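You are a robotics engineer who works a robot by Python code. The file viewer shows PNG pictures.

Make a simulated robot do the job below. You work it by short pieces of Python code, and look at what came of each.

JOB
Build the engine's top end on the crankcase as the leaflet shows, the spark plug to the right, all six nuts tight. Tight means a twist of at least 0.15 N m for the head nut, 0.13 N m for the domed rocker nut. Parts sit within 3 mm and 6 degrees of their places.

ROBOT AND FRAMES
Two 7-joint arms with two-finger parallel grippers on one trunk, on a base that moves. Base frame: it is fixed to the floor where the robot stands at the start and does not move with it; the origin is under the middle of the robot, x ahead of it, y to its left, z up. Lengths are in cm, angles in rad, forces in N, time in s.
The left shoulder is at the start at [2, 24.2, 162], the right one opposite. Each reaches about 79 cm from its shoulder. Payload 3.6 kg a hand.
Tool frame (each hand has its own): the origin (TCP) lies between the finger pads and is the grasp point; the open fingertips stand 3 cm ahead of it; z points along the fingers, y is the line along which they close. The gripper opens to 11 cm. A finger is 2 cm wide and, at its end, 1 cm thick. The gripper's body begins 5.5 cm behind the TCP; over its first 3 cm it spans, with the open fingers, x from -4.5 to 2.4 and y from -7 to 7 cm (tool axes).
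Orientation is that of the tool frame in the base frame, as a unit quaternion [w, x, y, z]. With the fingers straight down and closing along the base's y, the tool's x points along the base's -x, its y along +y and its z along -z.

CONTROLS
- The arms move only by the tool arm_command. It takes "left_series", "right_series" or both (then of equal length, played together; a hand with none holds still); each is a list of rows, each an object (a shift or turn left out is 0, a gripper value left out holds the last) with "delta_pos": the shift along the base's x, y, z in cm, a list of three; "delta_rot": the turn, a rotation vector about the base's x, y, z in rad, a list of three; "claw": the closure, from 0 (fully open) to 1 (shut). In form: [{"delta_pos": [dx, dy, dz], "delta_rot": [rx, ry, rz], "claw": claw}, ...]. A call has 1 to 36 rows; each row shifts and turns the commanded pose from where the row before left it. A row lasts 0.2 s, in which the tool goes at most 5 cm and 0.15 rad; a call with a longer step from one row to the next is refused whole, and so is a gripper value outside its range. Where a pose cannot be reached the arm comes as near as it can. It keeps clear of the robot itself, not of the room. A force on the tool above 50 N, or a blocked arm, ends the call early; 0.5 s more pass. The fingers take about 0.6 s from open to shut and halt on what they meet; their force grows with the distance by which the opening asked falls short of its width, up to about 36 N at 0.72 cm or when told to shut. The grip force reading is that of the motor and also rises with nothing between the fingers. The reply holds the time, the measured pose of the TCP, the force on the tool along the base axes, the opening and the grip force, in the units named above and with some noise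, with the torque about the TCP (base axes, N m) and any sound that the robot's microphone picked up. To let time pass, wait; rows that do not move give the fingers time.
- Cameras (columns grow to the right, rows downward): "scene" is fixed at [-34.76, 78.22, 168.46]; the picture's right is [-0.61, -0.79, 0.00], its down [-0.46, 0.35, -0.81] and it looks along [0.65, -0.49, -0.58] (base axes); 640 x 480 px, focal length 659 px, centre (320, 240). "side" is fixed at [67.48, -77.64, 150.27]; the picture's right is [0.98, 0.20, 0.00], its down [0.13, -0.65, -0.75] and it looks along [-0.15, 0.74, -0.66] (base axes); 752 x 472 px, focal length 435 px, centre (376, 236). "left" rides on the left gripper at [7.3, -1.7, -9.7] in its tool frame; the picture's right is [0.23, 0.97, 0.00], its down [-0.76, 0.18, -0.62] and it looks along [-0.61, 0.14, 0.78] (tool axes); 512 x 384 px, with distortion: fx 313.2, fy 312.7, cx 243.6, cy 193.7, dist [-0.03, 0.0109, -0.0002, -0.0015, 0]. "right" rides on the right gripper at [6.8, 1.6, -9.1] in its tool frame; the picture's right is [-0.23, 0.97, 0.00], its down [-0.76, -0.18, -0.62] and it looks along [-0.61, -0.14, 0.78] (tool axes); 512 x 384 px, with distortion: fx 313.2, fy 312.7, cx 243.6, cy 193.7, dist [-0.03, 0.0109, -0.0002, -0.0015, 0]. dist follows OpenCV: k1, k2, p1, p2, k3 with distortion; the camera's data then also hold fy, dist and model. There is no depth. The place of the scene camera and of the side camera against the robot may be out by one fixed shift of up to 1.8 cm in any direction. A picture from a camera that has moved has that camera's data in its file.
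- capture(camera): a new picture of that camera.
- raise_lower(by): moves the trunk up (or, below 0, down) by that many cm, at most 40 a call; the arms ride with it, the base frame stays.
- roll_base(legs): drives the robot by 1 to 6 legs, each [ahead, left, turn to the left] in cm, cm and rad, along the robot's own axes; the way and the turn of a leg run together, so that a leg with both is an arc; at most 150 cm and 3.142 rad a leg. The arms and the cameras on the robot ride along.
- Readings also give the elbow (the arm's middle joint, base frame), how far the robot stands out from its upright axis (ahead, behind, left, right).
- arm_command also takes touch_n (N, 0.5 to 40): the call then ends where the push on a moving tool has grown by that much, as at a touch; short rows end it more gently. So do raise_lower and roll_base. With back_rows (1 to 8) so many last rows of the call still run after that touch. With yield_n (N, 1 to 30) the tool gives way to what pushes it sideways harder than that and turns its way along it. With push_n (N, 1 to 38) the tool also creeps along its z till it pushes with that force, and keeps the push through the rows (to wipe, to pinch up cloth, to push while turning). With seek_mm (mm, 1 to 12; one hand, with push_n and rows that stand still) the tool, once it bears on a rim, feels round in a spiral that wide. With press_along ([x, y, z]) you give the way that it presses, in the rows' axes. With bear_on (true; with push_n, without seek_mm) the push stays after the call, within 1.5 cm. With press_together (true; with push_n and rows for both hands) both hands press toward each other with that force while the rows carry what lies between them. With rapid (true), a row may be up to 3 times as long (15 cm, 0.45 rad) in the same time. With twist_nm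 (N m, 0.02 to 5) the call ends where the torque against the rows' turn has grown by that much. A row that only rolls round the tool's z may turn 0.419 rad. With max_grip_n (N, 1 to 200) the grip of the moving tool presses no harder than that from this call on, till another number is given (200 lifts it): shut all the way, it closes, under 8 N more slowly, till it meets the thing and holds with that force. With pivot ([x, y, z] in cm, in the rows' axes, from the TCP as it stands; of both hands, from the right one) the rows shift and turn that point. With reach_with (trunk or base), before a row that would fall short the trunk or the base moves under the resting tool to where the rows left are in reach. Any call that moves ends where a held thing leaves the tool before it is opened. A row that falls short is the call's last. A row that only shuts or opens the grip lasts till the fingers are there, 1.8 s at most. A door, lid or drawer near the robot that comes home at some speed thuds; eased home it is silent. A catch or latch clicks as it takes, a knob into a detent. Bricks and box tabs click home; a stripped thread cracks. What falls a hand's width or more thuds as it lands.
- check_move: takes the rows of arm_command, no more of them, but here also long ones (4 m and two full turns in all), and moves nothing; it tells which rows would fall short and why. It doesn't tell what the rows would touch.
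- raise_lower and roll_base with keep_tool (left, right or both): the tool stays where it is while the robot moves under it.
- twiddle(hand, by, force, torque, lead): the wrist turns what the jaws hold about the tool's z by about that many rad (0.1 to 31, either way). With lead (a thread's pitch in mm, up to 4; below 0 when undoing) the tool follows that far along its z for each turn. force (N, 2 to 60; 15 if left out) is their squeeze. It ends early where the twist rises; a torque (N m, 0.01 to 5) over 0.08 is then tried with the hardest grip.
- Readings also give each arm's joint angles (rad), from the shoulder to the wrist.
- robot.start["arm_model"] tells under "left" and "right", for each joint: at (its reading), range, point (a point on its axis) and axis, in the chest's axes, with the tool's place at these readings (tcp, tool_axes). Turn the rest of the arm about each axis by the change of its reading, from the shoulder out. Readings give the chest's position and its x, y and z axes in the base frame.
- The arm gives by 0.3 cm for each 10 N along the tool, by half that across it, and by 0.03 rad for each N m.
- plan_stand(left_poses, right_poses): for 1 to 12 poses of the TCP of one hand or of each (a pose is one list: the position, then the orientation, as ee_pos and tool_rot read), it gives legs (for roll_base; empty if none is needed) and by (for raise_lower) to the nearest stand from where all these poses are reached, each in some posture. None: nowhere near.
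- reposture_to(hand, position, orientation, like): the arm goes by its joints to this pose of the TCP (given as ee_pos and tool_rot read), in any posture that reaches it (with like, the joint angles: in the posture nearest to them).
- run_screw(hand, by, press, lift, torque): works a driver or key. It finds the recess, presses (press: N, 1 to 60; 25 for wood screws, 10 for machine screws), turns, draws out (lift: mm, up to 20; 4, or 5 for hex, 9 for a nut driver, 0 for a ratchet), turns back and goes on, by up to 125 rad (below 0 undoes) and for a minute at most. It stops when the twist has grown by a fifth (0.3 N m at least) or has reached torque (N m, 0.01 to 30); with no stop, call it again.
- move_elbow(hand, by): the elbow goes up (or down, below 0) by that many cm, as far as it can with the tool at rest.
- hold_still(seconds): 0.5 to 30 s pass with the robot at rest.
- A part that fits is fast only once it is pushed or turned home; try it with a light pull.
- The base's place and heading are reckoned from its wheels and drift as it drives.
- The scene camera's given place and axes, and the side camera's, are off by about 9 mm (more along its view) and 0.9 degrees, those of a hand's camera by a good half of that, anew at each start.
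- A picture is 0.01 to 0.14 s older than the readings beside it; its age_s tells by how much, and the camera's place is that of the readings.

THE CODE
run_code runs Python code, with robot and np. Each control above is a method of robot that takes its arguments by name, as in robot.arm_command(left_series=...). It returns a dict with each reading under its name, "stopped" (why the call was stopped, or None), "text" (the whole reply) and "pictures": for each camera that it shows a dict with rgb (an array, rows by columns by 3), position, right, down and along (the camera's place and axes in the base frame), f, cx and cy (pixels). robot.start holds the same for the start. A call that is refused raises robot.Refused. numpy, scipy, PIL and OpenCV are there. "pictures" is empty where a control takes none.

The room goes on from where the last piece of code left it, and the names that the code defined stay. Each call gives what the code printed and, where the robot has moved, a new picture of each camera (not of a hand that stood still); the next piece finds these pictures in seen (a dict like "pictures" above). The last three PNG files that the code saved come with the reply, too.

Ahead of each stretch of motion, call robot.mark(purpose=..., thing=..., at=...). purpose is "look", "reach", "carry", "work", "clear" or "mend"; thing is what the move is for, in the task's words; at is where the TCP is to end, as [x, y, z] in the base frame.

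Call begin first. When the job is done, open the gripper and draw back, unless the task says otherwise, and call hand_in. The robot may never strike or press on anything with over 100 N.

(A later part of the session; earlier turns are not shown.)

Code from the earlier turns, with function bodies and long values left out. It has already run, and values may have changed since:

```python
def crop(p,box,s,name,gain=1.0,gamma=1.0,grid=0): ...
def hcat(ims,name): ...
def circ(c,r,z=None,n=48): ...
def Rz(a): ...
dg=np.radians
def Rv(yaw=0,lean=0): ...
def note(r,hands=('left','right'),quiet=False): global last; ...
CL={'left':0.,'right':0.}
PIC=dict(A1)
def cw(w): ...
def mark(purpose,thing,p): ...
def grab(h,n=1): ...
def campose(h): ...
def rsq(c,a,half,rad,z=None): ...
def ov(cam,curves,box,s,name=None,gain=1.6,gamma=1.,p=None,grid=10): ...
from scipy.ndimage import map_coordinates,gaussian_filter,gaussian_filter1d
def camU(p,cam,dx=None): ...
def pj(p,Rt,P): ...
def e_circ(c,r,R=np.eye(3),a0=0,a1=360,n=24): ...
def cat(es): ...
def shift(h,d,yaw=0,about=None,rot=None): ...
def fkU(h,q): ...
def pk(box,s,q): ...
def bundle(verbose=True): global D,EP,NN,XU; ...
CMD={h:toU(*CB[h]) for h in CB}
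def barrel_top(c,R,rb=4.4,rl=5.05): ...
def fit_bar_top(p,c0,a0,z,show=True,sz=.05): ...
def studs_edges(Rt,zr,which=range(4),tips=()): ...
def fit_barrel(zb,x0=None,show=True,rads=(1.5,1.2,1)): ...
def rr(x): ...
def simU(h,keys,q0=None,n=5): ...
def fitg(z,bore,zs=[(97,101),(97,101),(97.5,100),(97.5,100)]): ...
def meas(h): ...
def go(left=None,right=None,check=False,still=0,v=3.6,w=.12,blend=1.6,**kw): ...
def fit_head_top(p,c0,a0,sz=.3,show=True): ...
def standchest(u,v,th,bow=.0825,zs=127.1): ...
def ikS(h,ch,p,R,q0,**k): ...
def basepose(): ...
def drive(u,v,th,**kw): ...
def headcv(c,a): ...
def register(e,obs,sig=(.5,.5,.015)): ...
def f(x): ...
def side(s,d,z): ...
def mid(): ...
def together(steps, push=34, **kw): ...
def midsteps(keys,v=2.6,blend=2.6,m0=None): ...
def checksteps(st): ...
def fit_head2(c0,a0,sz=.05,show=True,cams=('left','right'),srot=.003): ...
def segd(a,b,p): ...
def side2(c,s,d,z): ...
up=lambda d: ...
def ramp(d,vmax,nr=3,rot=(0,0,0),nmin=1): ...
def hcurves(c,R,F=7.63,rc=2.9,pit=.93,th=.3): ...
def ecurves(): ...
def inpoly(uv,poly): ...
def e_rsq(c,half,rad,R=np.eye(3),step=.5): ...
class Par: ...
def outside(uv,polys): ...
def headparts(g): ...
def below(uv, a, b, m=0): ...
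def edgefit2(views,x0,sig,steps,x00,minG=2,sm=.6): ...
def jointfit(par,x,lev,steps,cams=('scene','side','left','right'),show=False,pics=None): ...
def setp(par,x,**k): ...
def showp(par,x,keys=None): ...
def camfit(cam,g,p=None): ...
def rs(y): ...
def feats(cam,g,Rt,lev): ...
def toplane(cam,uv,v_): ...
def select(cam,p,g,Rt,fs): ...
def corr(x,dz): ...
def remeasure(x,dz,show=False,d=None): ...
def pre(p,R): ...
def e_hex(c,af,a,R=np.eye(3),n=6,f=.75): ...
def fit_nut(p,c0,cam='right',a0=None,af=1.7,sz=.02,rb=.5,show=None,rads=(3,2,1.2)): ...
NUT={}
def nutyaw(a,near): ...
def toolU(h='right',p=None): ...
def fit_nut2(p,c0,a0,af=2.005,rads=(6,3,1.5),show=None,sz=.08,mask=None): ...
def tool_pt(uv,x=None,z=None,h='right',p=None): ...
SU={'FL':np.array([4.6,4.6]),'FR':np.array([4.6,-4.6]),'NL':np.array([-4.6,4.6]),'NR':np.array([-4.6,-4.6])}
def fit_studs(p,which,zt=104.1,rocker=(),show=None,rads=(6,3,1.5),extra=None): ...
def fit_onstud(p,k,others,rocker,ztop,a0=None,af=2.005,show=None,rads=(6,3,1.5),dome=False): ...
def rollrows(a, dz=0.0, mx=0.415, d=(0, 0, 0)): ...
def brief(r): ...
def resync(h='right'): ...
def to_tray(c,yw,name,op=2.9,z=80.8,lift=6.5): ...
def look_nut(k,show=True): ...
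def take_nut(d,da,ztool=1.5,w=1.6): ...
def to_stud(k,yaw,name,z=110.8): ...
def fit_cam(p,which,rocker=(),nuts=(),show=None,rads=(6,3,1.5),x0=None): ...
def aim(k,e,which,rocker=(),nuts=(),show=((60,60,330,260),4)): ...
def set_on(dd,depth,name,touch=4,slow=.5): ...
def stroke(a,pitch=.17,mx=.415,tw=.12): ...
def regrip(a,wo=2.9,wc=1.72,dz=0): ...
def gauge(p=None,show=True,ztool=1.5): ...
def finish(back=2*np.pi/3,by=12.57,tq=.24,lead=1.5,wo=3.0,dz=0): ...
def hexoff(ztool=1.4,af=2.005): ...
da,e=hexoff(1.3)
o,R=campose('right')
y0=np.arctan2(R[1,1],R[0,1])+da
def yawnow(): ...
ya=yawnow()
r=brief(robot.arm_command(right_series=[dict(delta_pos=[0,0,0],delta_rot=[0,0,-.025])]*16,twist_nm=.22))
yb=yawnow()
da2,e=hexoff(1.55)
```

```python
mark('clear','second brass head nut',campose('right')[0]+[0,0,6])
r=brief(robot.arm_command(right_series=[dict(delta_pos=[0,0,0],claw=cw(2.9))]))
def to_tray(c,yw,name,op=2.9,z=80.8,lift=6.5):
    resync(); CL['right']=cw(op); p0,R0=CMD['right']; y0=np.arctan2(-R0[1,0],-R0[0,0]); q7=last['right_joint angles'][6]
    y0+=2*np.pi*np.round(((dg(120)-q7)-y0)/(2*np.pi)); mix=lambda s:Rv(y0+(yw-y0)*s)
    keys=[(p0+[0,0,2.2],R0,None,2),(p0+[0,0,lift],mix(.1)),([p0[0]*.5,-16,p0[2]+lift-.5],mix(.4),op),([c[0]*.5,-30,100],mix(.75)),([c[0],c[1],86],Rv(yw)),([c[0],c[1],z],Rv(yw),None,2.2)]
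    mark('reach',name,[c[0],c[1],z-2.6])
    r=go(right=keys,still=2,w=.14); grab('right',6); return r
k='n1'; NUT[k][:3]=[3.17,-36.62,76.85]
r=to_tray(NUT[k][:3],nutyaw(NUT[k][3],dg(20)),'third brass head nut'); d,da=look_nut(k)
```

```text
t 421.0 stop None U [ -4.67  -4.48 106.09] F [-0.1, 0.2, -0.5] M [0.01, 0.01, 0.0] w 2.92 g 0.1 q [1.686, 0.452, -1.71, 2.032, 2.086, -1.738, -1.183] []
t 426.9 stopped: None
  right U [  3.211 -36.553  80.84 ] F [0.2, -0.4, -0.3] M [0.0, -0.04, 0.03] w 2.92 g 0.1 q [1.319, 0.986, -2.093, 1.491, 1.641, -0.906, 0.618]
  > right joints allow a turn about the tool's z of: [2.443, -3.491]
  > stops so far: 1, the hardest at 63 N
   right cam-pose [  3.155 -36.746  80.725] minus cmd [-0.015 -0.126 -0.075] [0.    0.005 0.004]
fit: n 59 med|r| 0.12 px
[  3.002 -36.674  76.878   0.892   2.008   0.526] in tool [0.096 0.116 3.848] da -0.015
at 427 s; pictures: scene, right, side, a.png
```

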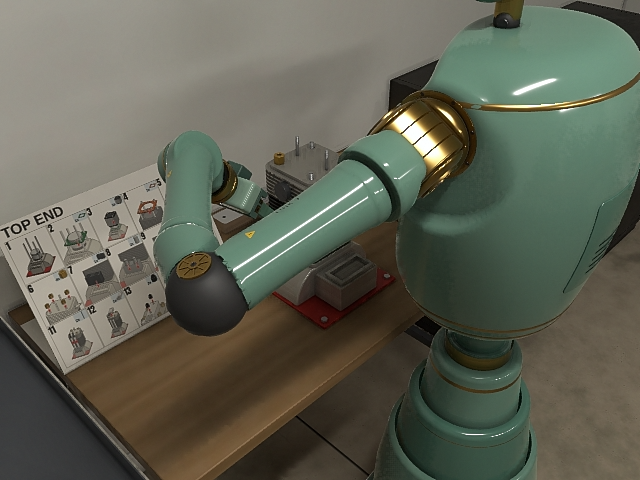

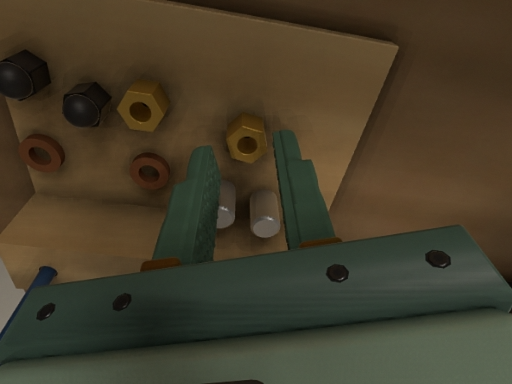

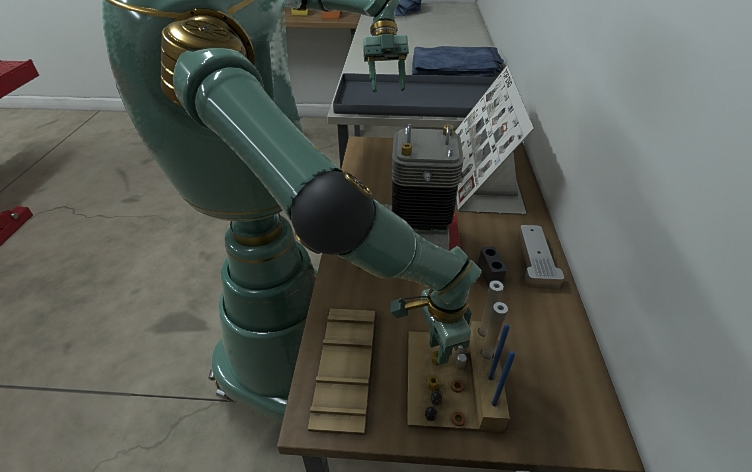

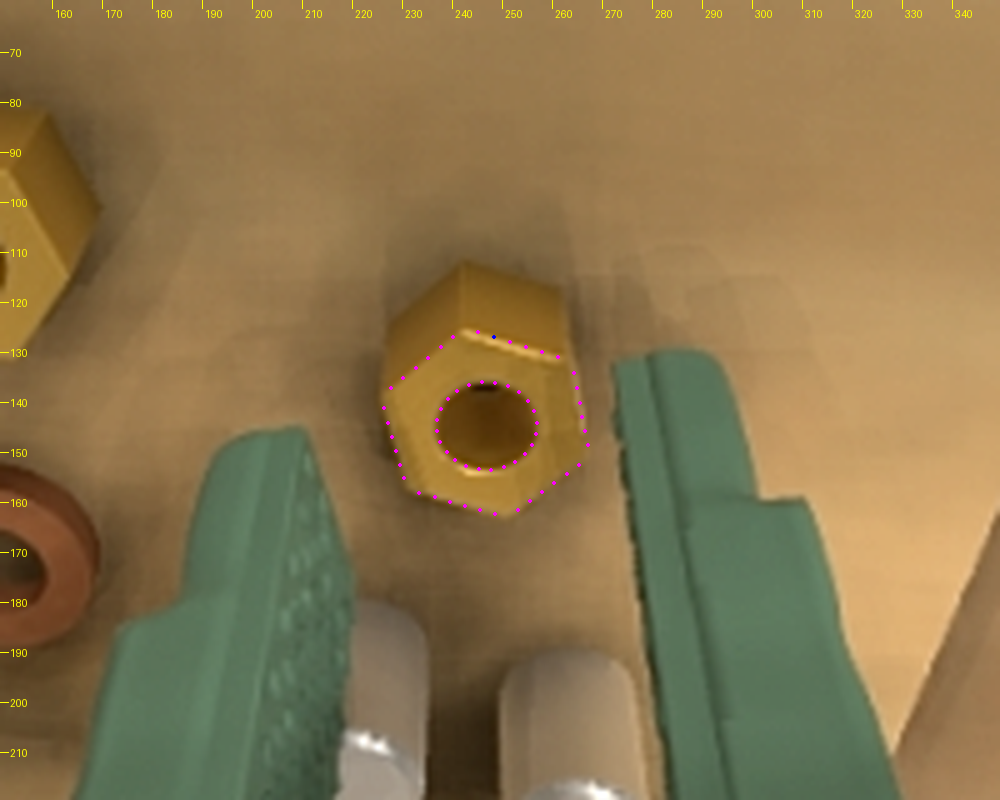

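```python
def to_stud(s,yaw,name,z=110.8,over=2.1):
    p0,R0=CMD['right']; y0=np.arctan2(-R0[1,0],-R0[0,0]); mix=lambda t:Rv(y0+(yaw-y0)*t)
    keys=[(p0+[0,0,5],R0,None,2.6),([p0[0]*.6,p0[1]*.6-13,94],mix(.15)),([p0[0]*.5+s[0]*.2,-30,105],mix(.42)),([s[0]*.7,s[1]-13,z+over+.2],mix(.72)),([s[0],s[1]-1,z+over],mix(.97)),([s[0],s[1],z],Rv(yaw),None,1.8)]
    mark('carry',name,[s[0],s[1],z-4]); r=go(right=keys,still=2,w=.14); grab('right',8); return r
EN=take_nut(d,da)
if abs(EN[0])<.2 and last['right_grasp_force']>8:
    r=to_stud(SU['FR'],dg(180),'third brass head nut to the far right stud')
    dd,zb=aim('FR',EN,['FR'],[1],['FL'],show=((40,40,470,260),3))
```

```text
t 428.0 stopped: None
  right U [  3.02  -36.629  78.44 ] F [0.4, -0.8, 0.6] M [-0.01, -0.03, -0.01] w 2.92 g 0.0 q [1.29, 0.942, -2.131, 1.429, 1.637, -0.822, 0.6]
  > right joints allow a turn about the tool's z of: [2.443, -3.491]
  > stops so far: 1, the hardest at 63 N
   right cam-pose [  2.983 -36.687  78.366] minus cmd [-0.082 -0.122 -0.087] [0.003 0.001 0.004]
t 428.7 stopped: None
  right U [  3.059 -36.634  78.45 ] F [0.0, 0.8, -0.3] M [-0.01, -0.01, 0.0] w 1.95 g 17.9 q [1.29, 0.941, -2.129, 1.428, 1.641, -0.826, 0.599]
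  > right joints allow a turn about the tool's z of: [2.443, -3.491]
  > stops so far: 1, the hardest at 63 N
   right cam-pose [  3.013 -36.676  78.377] minus cmd [-0.051 -0.111 -0.076] [0.003 0.002 0.004]
fit: n 59 med|r| 0.18 px
nut in hand [-0.073  0.025  1.597]
t 434.1 stopped: None
  right U [  4.566  -4.452 110.82 ] F [-0.6, 0.1, -0.2] M [-0.01, -0.03, 0.01] w 1.95 g 18.0 q [1.763, 0.424, -1.66, 1.695, 2.243, -1.834, -1.164]
  > right joints allow a turn about the tool's z of: [4.887, -2.443]
  > stops so far: 1, the hardest at 63 N
   right cam-pose [  4.666  -4.62  110.697] minus cmd [ 0.066 -0.02  -0.103] [-0.001 -0.005  0.001]
fit: n 77 med|r| 0.52 px
dx [-0.101 -0.043  0.05  -0.003] tcp true [  4.565  -4.663 110.748] nut bottom [  4.508  -4.69  107.3  ]
at 434 s; pictures: scene, right, side, a.png
```

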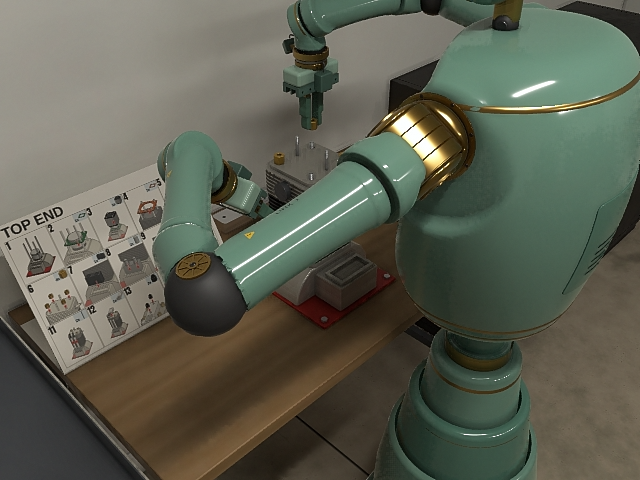

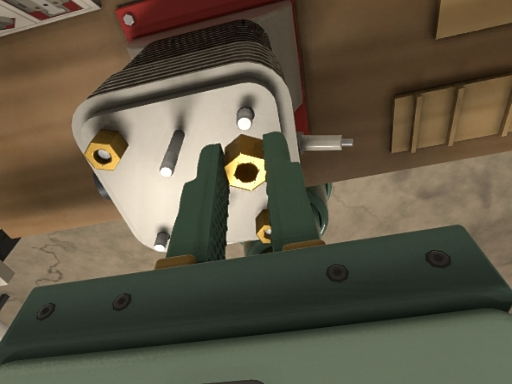

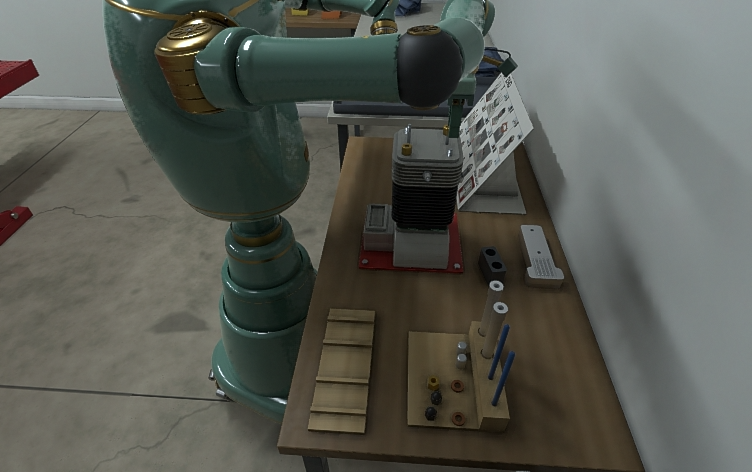

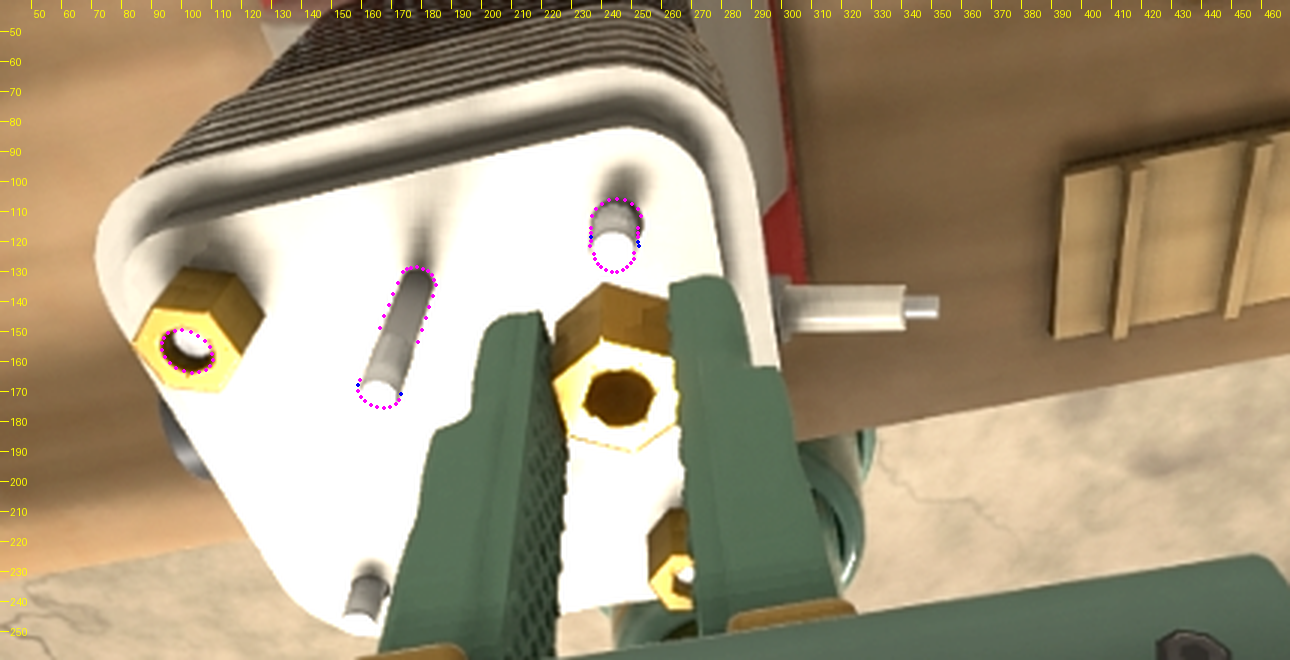

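```python
r=set_on(np.array([.03,.085,0]),3.85,'third brass head nut onto the stud')
```

```text
t 436.7 stopped: stopped in row 10 (right hand): the force on the tool changed by as much as was asked; the commanded pose now lies on the row's line, as far along as the tool got
  right U [  4.553  -4.471 107.62 ] F [-0.2, -0.8, 1.8] M [0.0, 0.01, 0.02] w 1.95 g 18.0 q [1.693, 0.422, -1.67, 1.695, 2.155, -1.792, -1.178]
  > right joints allow a turn about the tool's z of: [4.887, -2.269]
  > stops so far: 1, the hardest at 63 N
  > stopped in row 10 (right hand): the force on the tool changed by as much as was asked; the commanded pose now lies on the row's line, as far along as the tool got
   right cam-pose [  4.505  -4.533 107.581] minus cmd [-0.125 -0.018  1.231] [ 0.001 -0.006  0.   ]
  cmd reset to [  4.63   -4.515 107.601]
went down 3.116185425497605 expected 3.85
at 437 s; pictures: scene, right, side
```

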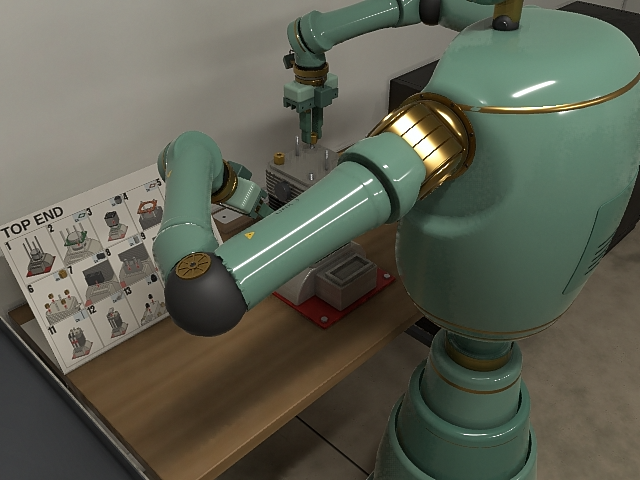

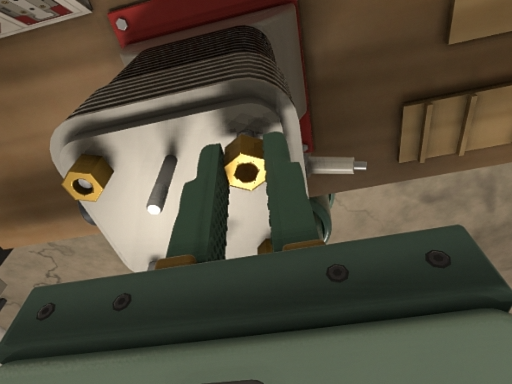

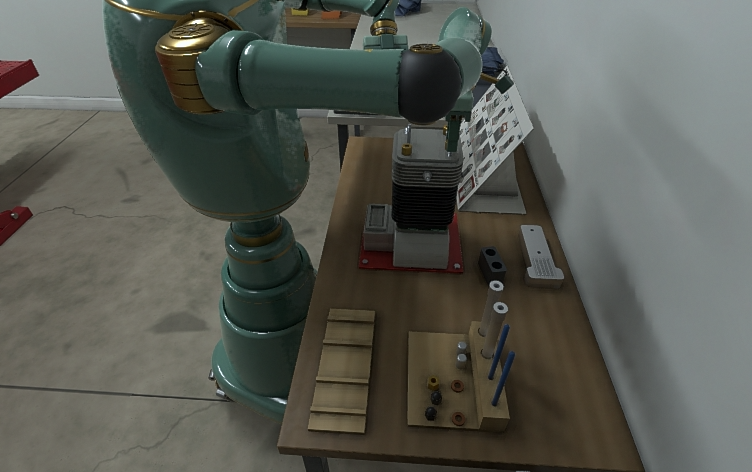

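```python
dd,zb=aim('FR',[0,.025,1.53],[],[1],['FL'],show=((40,100,330,260),4.4)); print(dd)
grab('left',10); grab('side',10); hcat([crop(PIC['left'],(240,185,300,240),11,None,1.5,1,10),crop(PIC['side'],(430,125,470,170),13.4,None,1.6,1,10)],'b.png')
```

```text
fit: n 41 med|r| 0.19 px
dx [1.091 0.034 1.153 0.059] tcp true [  5.597  -4.5   108.735] nut bottom [  5.617  -4.523 105.355]
[-1.017 -0.077  0.   ]
at 437 s; pictures: a.png, b.png
```

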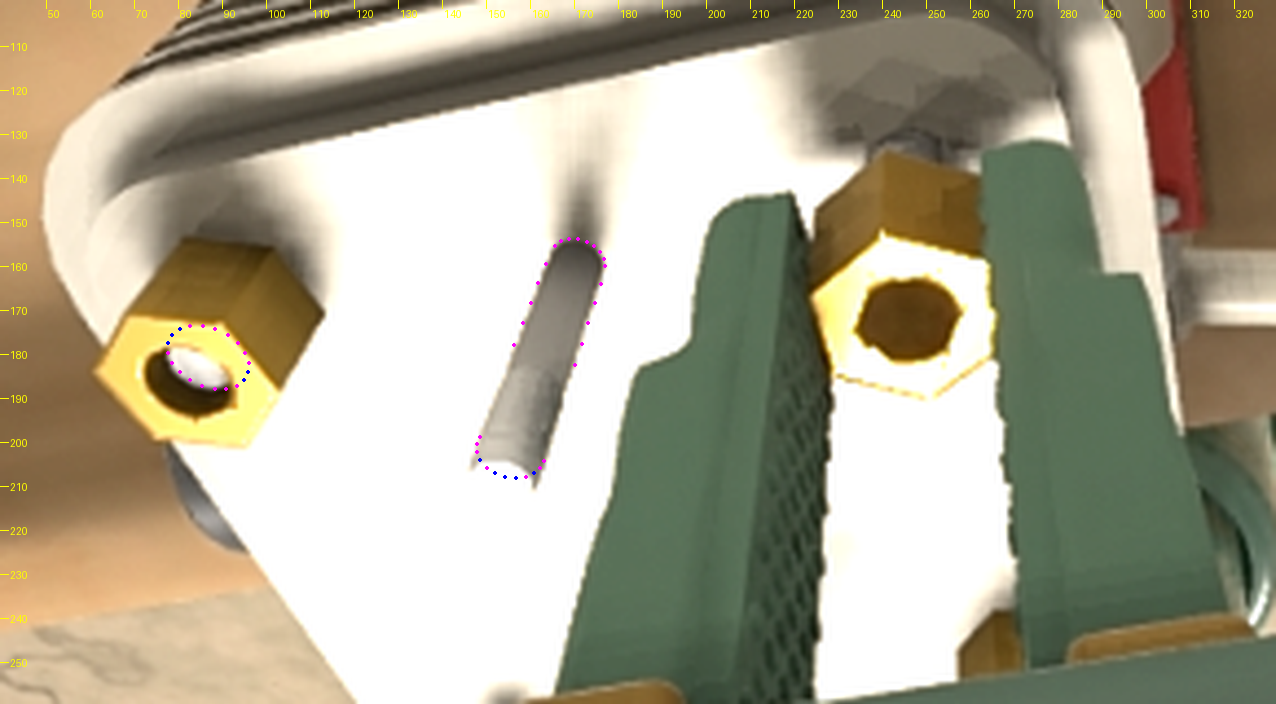

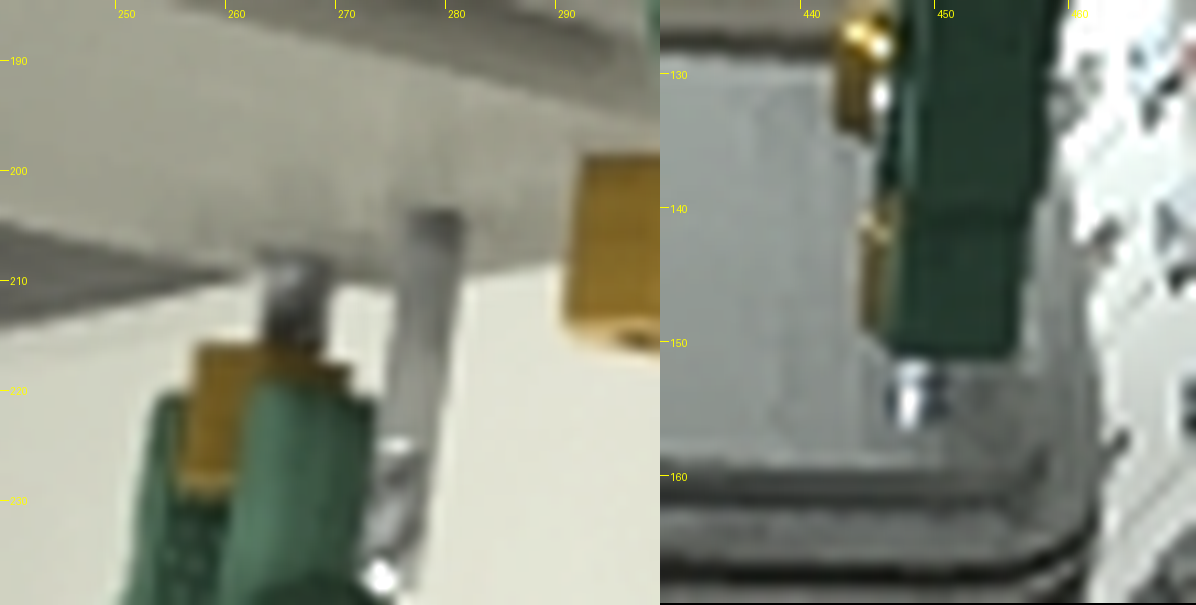

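```python
grab('scene',10)
def nutcv(c,a,h=1.75):
    V=[c+Rz(a+np.pi/6+i*np.pi/3)@[1.155,0,0] for i in range(7)]
    return [np.array(V),np.array(V)+[0,0,h]]
cv=nutcv(np.array([4.6,-4.6,104.25]),np.pi/2)+[circ([4.6,-4.6,102.75],.5),np.array([[4.2,0,102.75],[4.2,0,107]])]
hcat([ov('left',cv,(245,195,290,240),11,None,1.5),ov('side',cv,(432,130,466,164),14.5,None,1.6),ov('scene',cv,(296,122,330,156),14.5,None,1.6)],'b.png')
cv=[circ([4.6,-4.6,102.75],.55),circ([4.6,4.6,104.6],.525),circ([4.2,0,102.75],.4),circ([4.2,0,106.96],.4),rsq([0,0,102.75],0,6.6,1.75),circ([4.6,-4.6,106.05],.525)]
ov('right',cv,(40,90,330,260),4.4,'a.png',1.0)
```

```text
at 437 s; pictures: b.png, a.png
```

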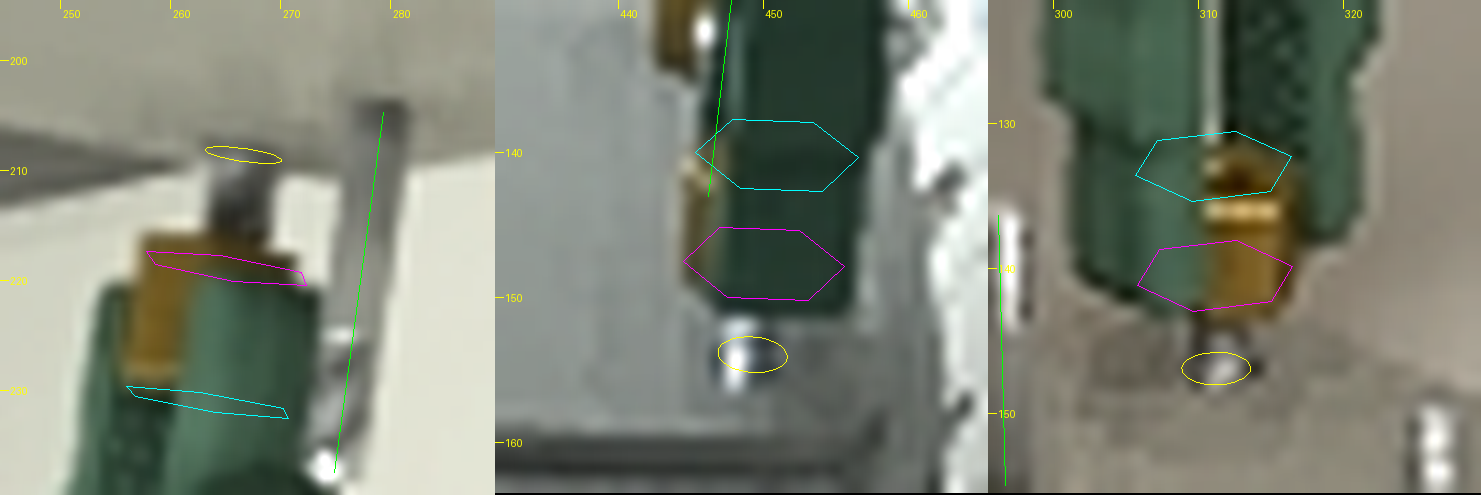

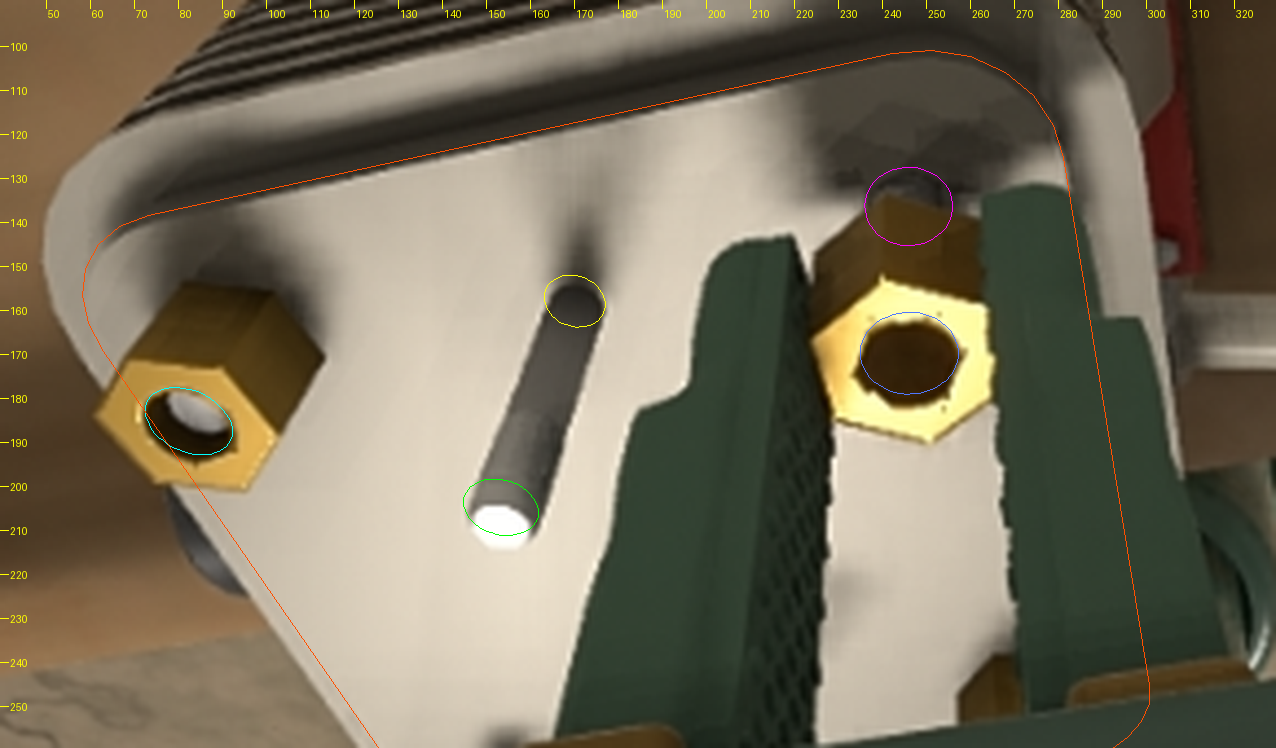

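```python
tg=shift('right',[.1,0,0]); z0=campose('right')[0][2]
r=go(right=[(tg[0]+[0,0,.05],tg[1],None,.06),(tg[0]+[0,0,-1.3],tg[1],None,.12)],blend=1,touch_n=5); grab('right',8); print('went down',z0-campose('right')[0][2])
```

```text
t 439.7 stopped: stopped in row 13 (right hand): the force on the tool changed by as much as was asked; the commanded pose now lies on the row's line, as far along as the tool got
  right U [  4.741  -4.425 106.91 ] F [-0.3, 1.7, -1.1] M [0.0, -0.06, -0.01] w 1.95 g 17.9 q [1.676, 0.422, -1.672, 1.689, 2.135, -1.784, -1.183]
  > right joints allow a turn about the tool's z of: [4.887, -2.269]
  > stops so far: 1, the hardest at 63 N
  > stopped in row 13 (right hand): the force on the tool changed by as much as was asked; the commanded pose now lies on the row's line, as far along as the tool got
   right cam-pose [  4.836  -4.462 106.864] minus cmd [0.106 0.053 0.564] [-0.    -0.007  0.   ]
  cmd reset to [  4.73   -4.515 106.887]
went down 0.7168912749861107
at 440 s; pictures: scene, right, side
```

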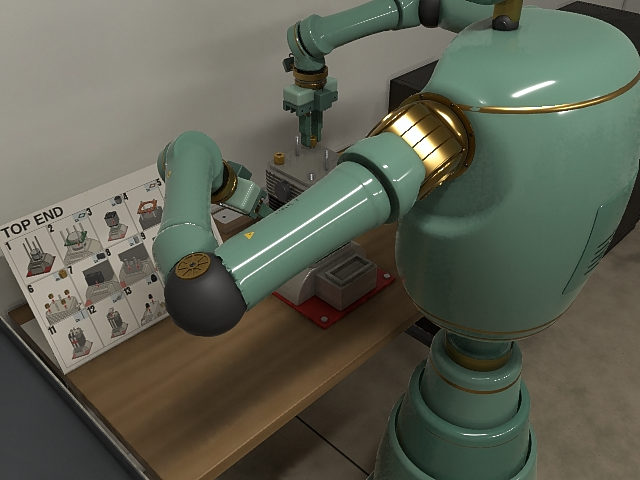

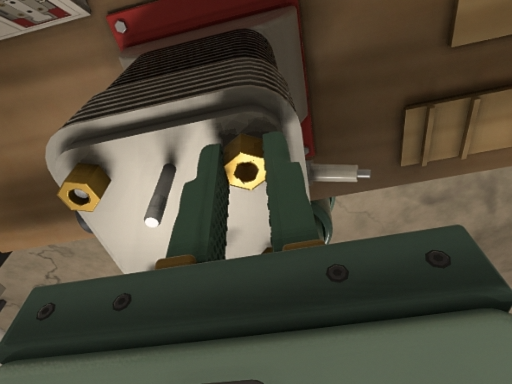

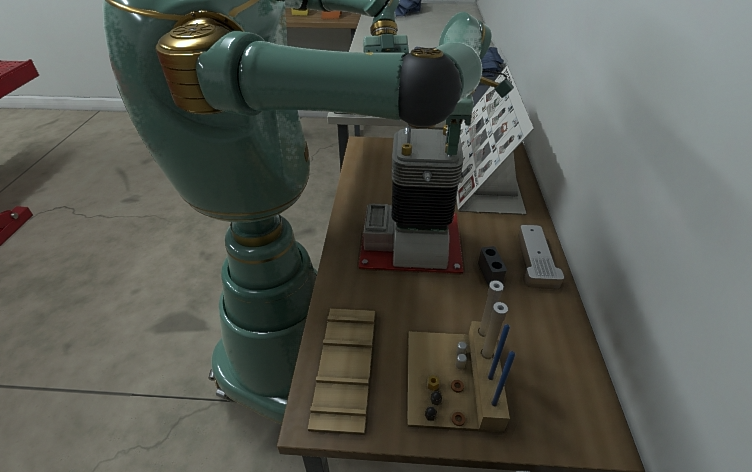

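```python
mark('work','third brass head nut: run it down',CMD['right'][0]+[0,0,-.6])
r=stroke(3.6,.15,mx=.32)
for i in range(3):
    if r['stopped']: break
    r=regrip(5*np.pi/3); r=stroke(5*np.pi/3,.15)
gauge()
```

```text
t 442.7 stop None U [  4.38  -4.24 106.78] F [-3.8, 0.8, 2.3] M [-0.04, 0.21, 0.02] w 1.95 g 17.7 q [2.049, 0.286, -2.18, 1.686, 2.302, -1.262, 2.126] []
t 447.0 stop None U [  4.46  -4.58 106.59] F [-2.0, -0.1, 0.7] M [-0.02, 0.01, 0.01] w 1.97 g 7.5 q [1.361, 0.394, -1.276, 1.686, 2.117, -2.222, -2.632] []
t 450.2 stop None U [  4.57  -4.62 106.61] F [-0.2, 0.9, 0.3] M [0.03, -0.03, 0.04] w 1.96 g 10.3 q [2.033, 0.298, -2.166, 1.689, 2.283, -1.271, 2.136] []
t 454.3 stop None U [  4.52  -4.62 106.65] F [-2.4, -0.3, 1.0] M [0.06, 0.0, 0.0] w 1.96 g 10.7 q [1.368, 0.396, -1.283, 1.688, 2.115, -2.21, -2.635] []
t 457.5 stop None U [  4.63  -4.45 106.46] F [-2.1, -1.4, 0.1] M [0.02, 0.03, 0.04] w 1.96 g 10.0 q [2.039, 0.29, -2.173, 1.684, 2.292, -1.271, 2.129] []
t 461.6 stop None U [  4.6   -4.5  106.47] F [-3.3, 0.4, -0.5] M [0.02, -0.02, -0.02] w 1.96 g 11.1 q [1.367, 0.4, -1.288, 1.688, 2.108, -2.199, -2.642] []
t 464.8 stop None U [  4.56  -4.43 106.17] F [-2.1, -0.1, 1.0] M [0.07, 0.1, -0.03] w 1.96 g 11.3 q [2.033, 0.293, -2.171, 1.686, 2.283, -1.269, 2.133] []
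fit: n 57 med|r| 0.15 px
nut in tool [ 0.08  -0.002  1.658] top z 104.69 stud depth 0.57 (score 0.0063)
at 465 s; pictures: scene, right, side, a.png
```

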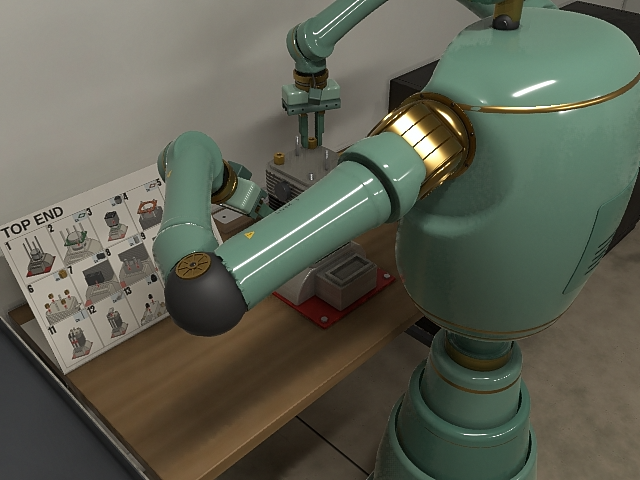

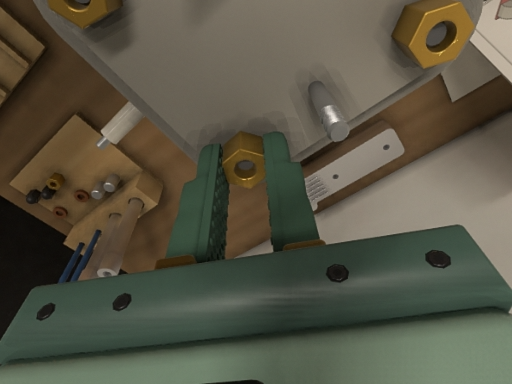

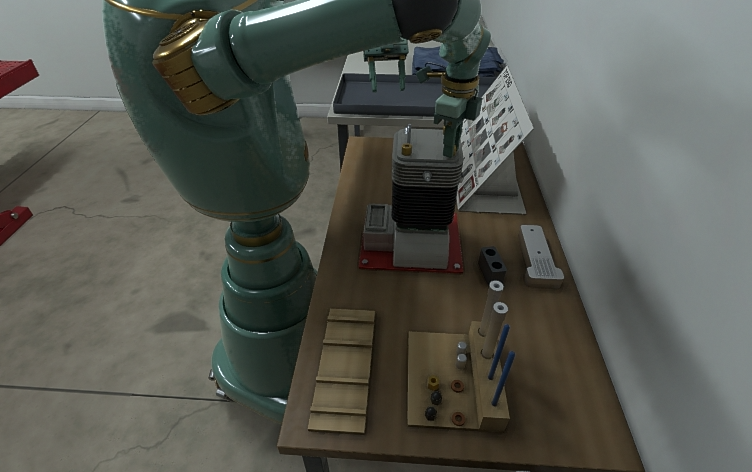

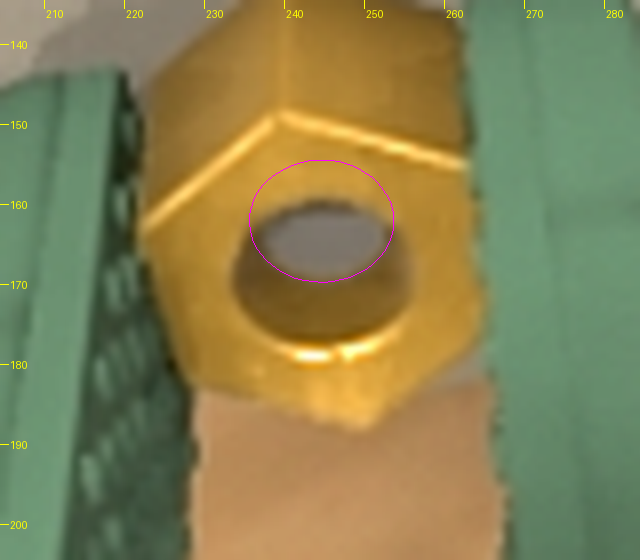

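```python
r=regrip(5*np.pi/3,wc=1.68); ya=yawnow()
r=stroke(5*np.pi/3,.15,mx=.17,tw=.09); yb=yawnow(); print('turned',(ya-yb)%(2*np.pi))
da,e=hexoff(1.6); gauge(PIC['right'],False)
```

```text
t 469.1 stop None U [  4.48  -4.4  106.43] F [-2.4, 0.3, 0.6] M [0.0, -0.03, -0.03] w 1.96 g 14.4 q [1.356, 0.394, -1.278, 1.686, 2.108, -2.217, -2.637] []
t 475.9 stop None U [  4.6   -4.45 106.28] F [-4.2, 1.2, 0.1] M [0.02, -0.01, 0.05] w 1.95 g 14.2 q [2.023, 0.298, -2.159, 1.682, 2.279, -1.278, 2.135] []
turned 5.244653038642317
fit: n 56 med|r| 0.15 px
hex - tool (ccw +) 0.008 in tool [ 0.07  -0.005  1.728]
fit: n 57 med|r| 0.18 px
nut in tool [ 0.054 -0.011  1.753] top z 104.52 stud depth 0.45 (score 0.0067)
at 476 s; pictures: scene, side, a.png
```

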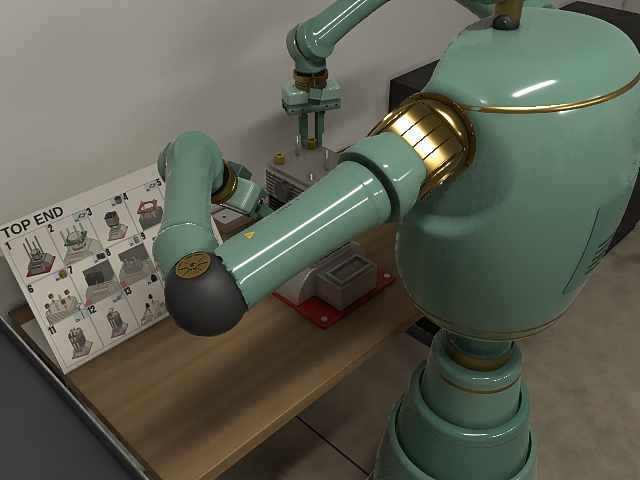

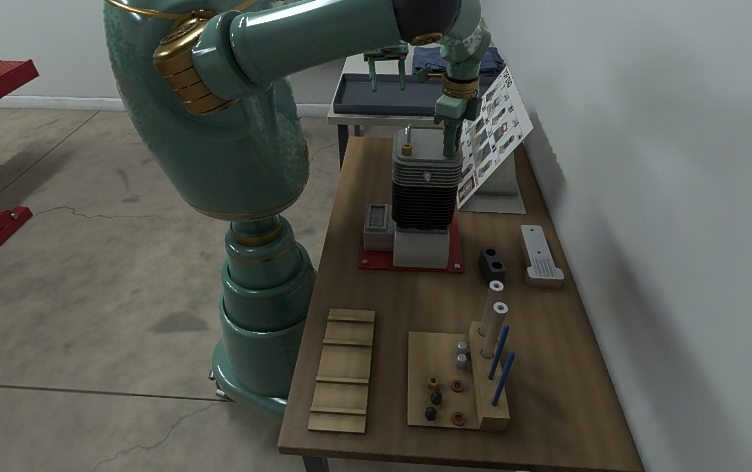

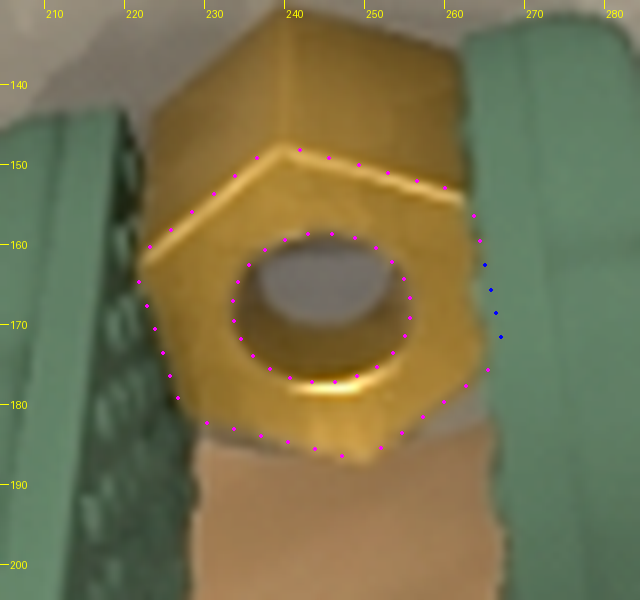

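```python
def tighten(a=.7,step=.05,tq=.22,shut=True):
    if shut: brief(robot.arm_command(right_series=[dict(delta_pos=[0,0,0],claw=1.0)]))
    ya=yawnow(); n=int(round(a/step))
    r=brief(robot.arm_command(right_series=[dict(delta_pos=[0,0,0],delta_rot=[0,0,-step])]*n,twist_nm=tq)); yb=yawnow(); print('turned %.3f'%((ya-yb+1)%(2*np.pi)-1)); return r
r=tighten(.7)
```

```text
t 476.2 stop None U [  4.6   -4.45 106.28] F [-2.9, 1.2, -0.6] M [0.2, 0.13, 0.03] w 1.92 g 36.4 q [2.023, 0.298, -2.161, 1.682, 2.279, -1.278, 2.138] []
t 479.4 stop None U [  4.56  -4.47 106.26] F [-3.9, 1.3, 0.5] M [0.16, 0.17, 0.07] w 1.92 g 35.7 q [2.119, 0.229, -2.297, 1.686, 2.361, -1.138, 2.731] []
turned 0.697
at 479 s; pictures: scene, right, side
```

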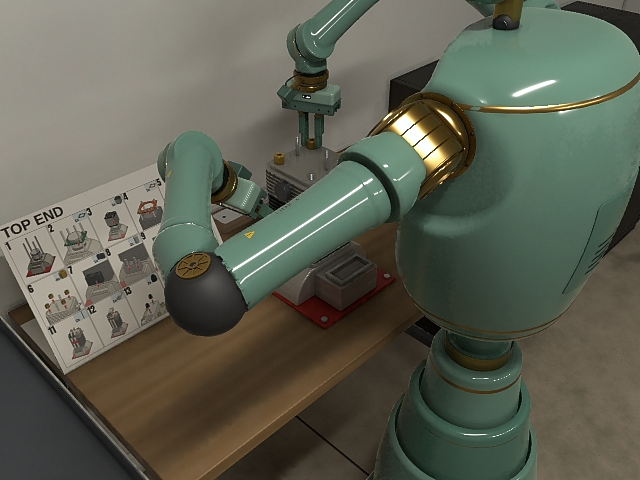

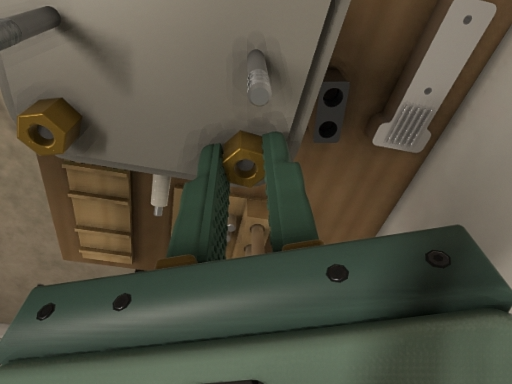

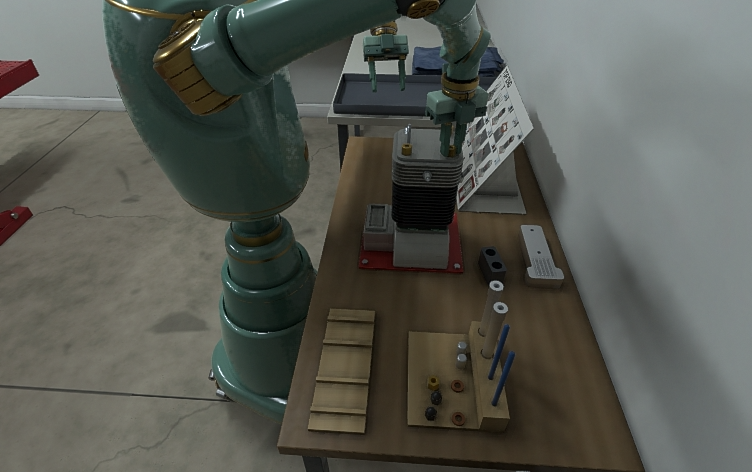

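```python
r=regrip(np.pi,wc=.5); r=tighten(2.5,.07,shut=False); gauge(ztool=1.7)
```

```text
t 482.5 stop None U [  4.63  -4.51 106.31] F [-0.8, 0.0, 0.2] M [0.02, 0.02, 0.06] w 1.92 g 36.2 q [1.691, 0.417, -1.714, 1.682, 2.133, -1.738, -0.056] []
t 483.9 stop stopped in row 4 (right hand): the torque grew by the amount asked; the commanded pose is now the measured one U [  4.6   -4.53 106.31] F [-1.4, -0.6, -0.2] M [0.04, 0.19, -0.13] w 1.92 g 36.0 q [1.717, 0.414, -1.749, 1.682, 2.142, -1.702, 0.14] []
turned 0.213
fit: n 51 med|r| 0.37 px
nut in tool [-0.278 -0.004  2.024] top z 104.31 stud depth 0.45 (score 0.0087)
at 484 s; pictures: scene, right, side, a.png
```

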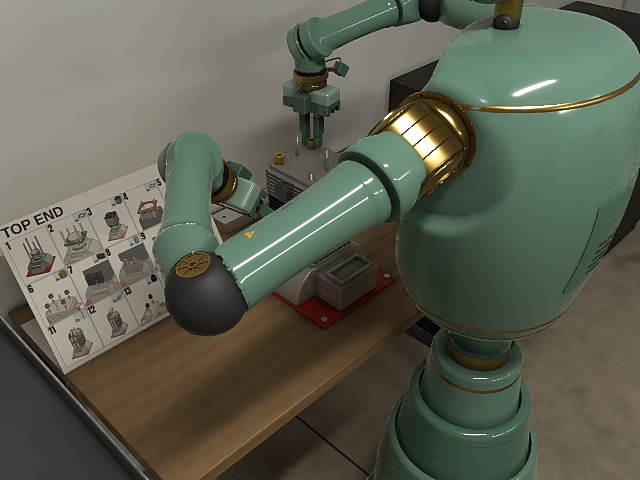

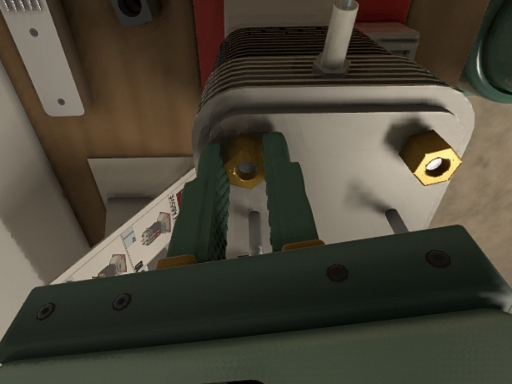

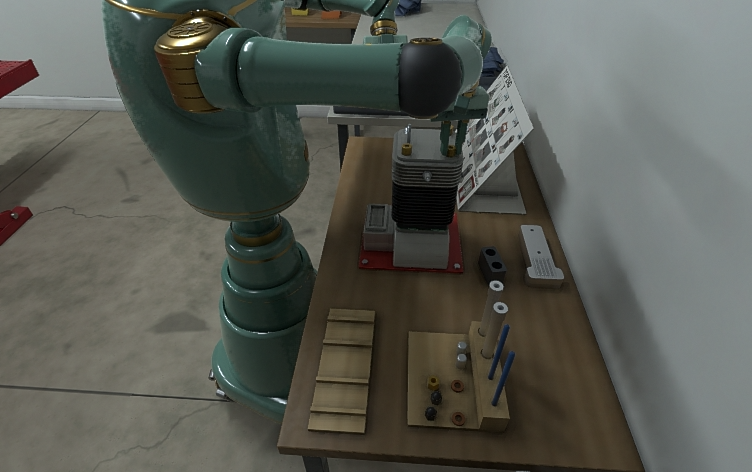

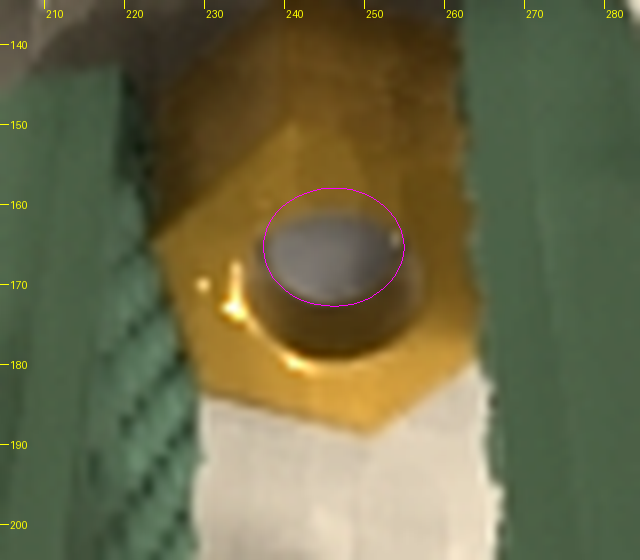

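```python
print([k for k in robot.capture(camera='right').keys()])
def creep(target=.22,step=.012,nmax=12):
    tot=0
    for i in range(nmax):
        r=robot.arm_command(right_series=[dict(delta_pos=[0,0,0],delta_rot=[0,0,-step])]); note(r,quiet=True); tot+=step
        print('  cmd %.3f'%tot,'Mz',r['right_moment'][2],'q7',r['right_joint angles'][6],'t',r['time'],r['stopped'])
        if r['right_moment'][2]>=target: break
    return r
r=creep()
```

```text
['stopped', 'text', 'taken', 'pictures']
  cmd 0.012 Mz -0.06 q7 0.138 t 484.2 None
  cmd 0.024 Mz 0.28 q7 0.145 t 484.8 None
at 485 s; pictures: scene, side
```

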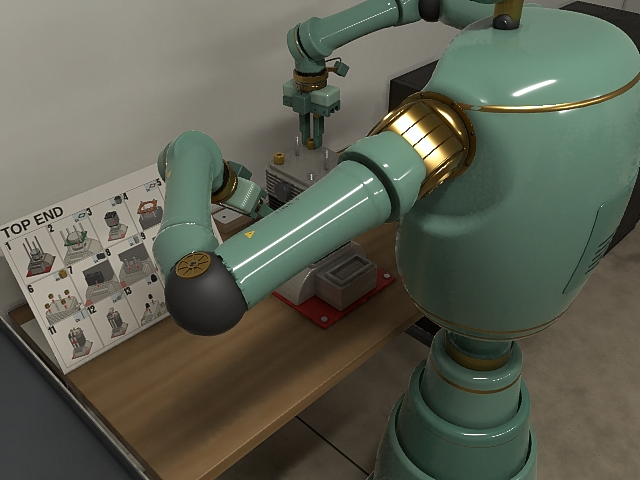

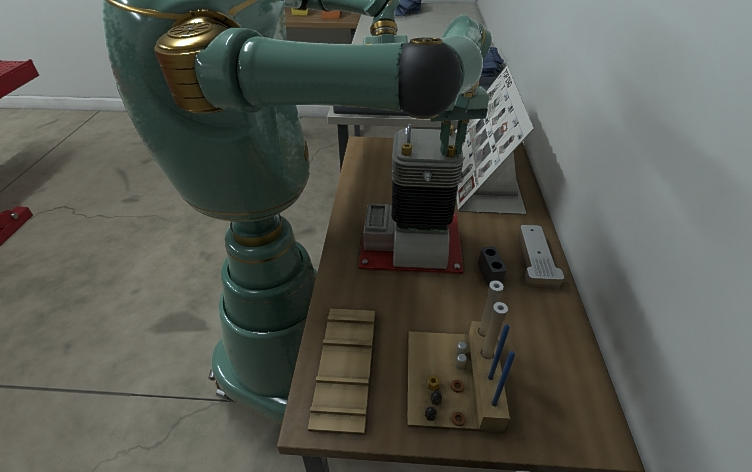

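```python
mark('clear','third brass head nut',campose('right')[0]+[0,0,6])
r=brief(robot.arm_command(right_series=[dict(delta_pos=[0,0,0],claw=cw(2.9))]))
k='n4'; NUT[k][:3]=[2.12,-42.2,76.88]
r=to_tray(NUT[k][:3],nutyaw(NUT[k][3],dg(90)),'fourth brass head nut'); d,da=look_nut(k)
```

```text
t 485.3 stop None U [  4.68  -4.72 106.55] F [-0.2, -0.2, 0.2] M [-0.01, 0.02, 0.0] w 2.92 g 0.0 q [1.721, 0.414, -1.751, 1.681, 2.145, -1.702, 0.152] []
t 489.8 stopped: None
  right U [  1.99  -42.413  80.64 ] F [-0.2, 0.1, -0.2] M [0.06, 0.02, 0.0] w 2.92 g 0.0 q [1.166, 1.127, -1.883, 1.464, 1.646, -0.949, -0.764]
  > right joints allow a turn about the tool's z of: [3.665, -2.269]
  > stops so far: 1, the hardest at 63 N
   right cam-pose [  2.193 -42.433  80.524] minus cmd [ 0.073 -0.233 -0.276] [-0.001  0.     0.006]
fit: n 60 med|r| 0.21 px
[  2.302 -42.227  76.752  -0.035   1.999   0.529] in tool [-0.206 -0.115  3.771] da -0.059
at 490 s; pictures: scene, right, side, a.png
```

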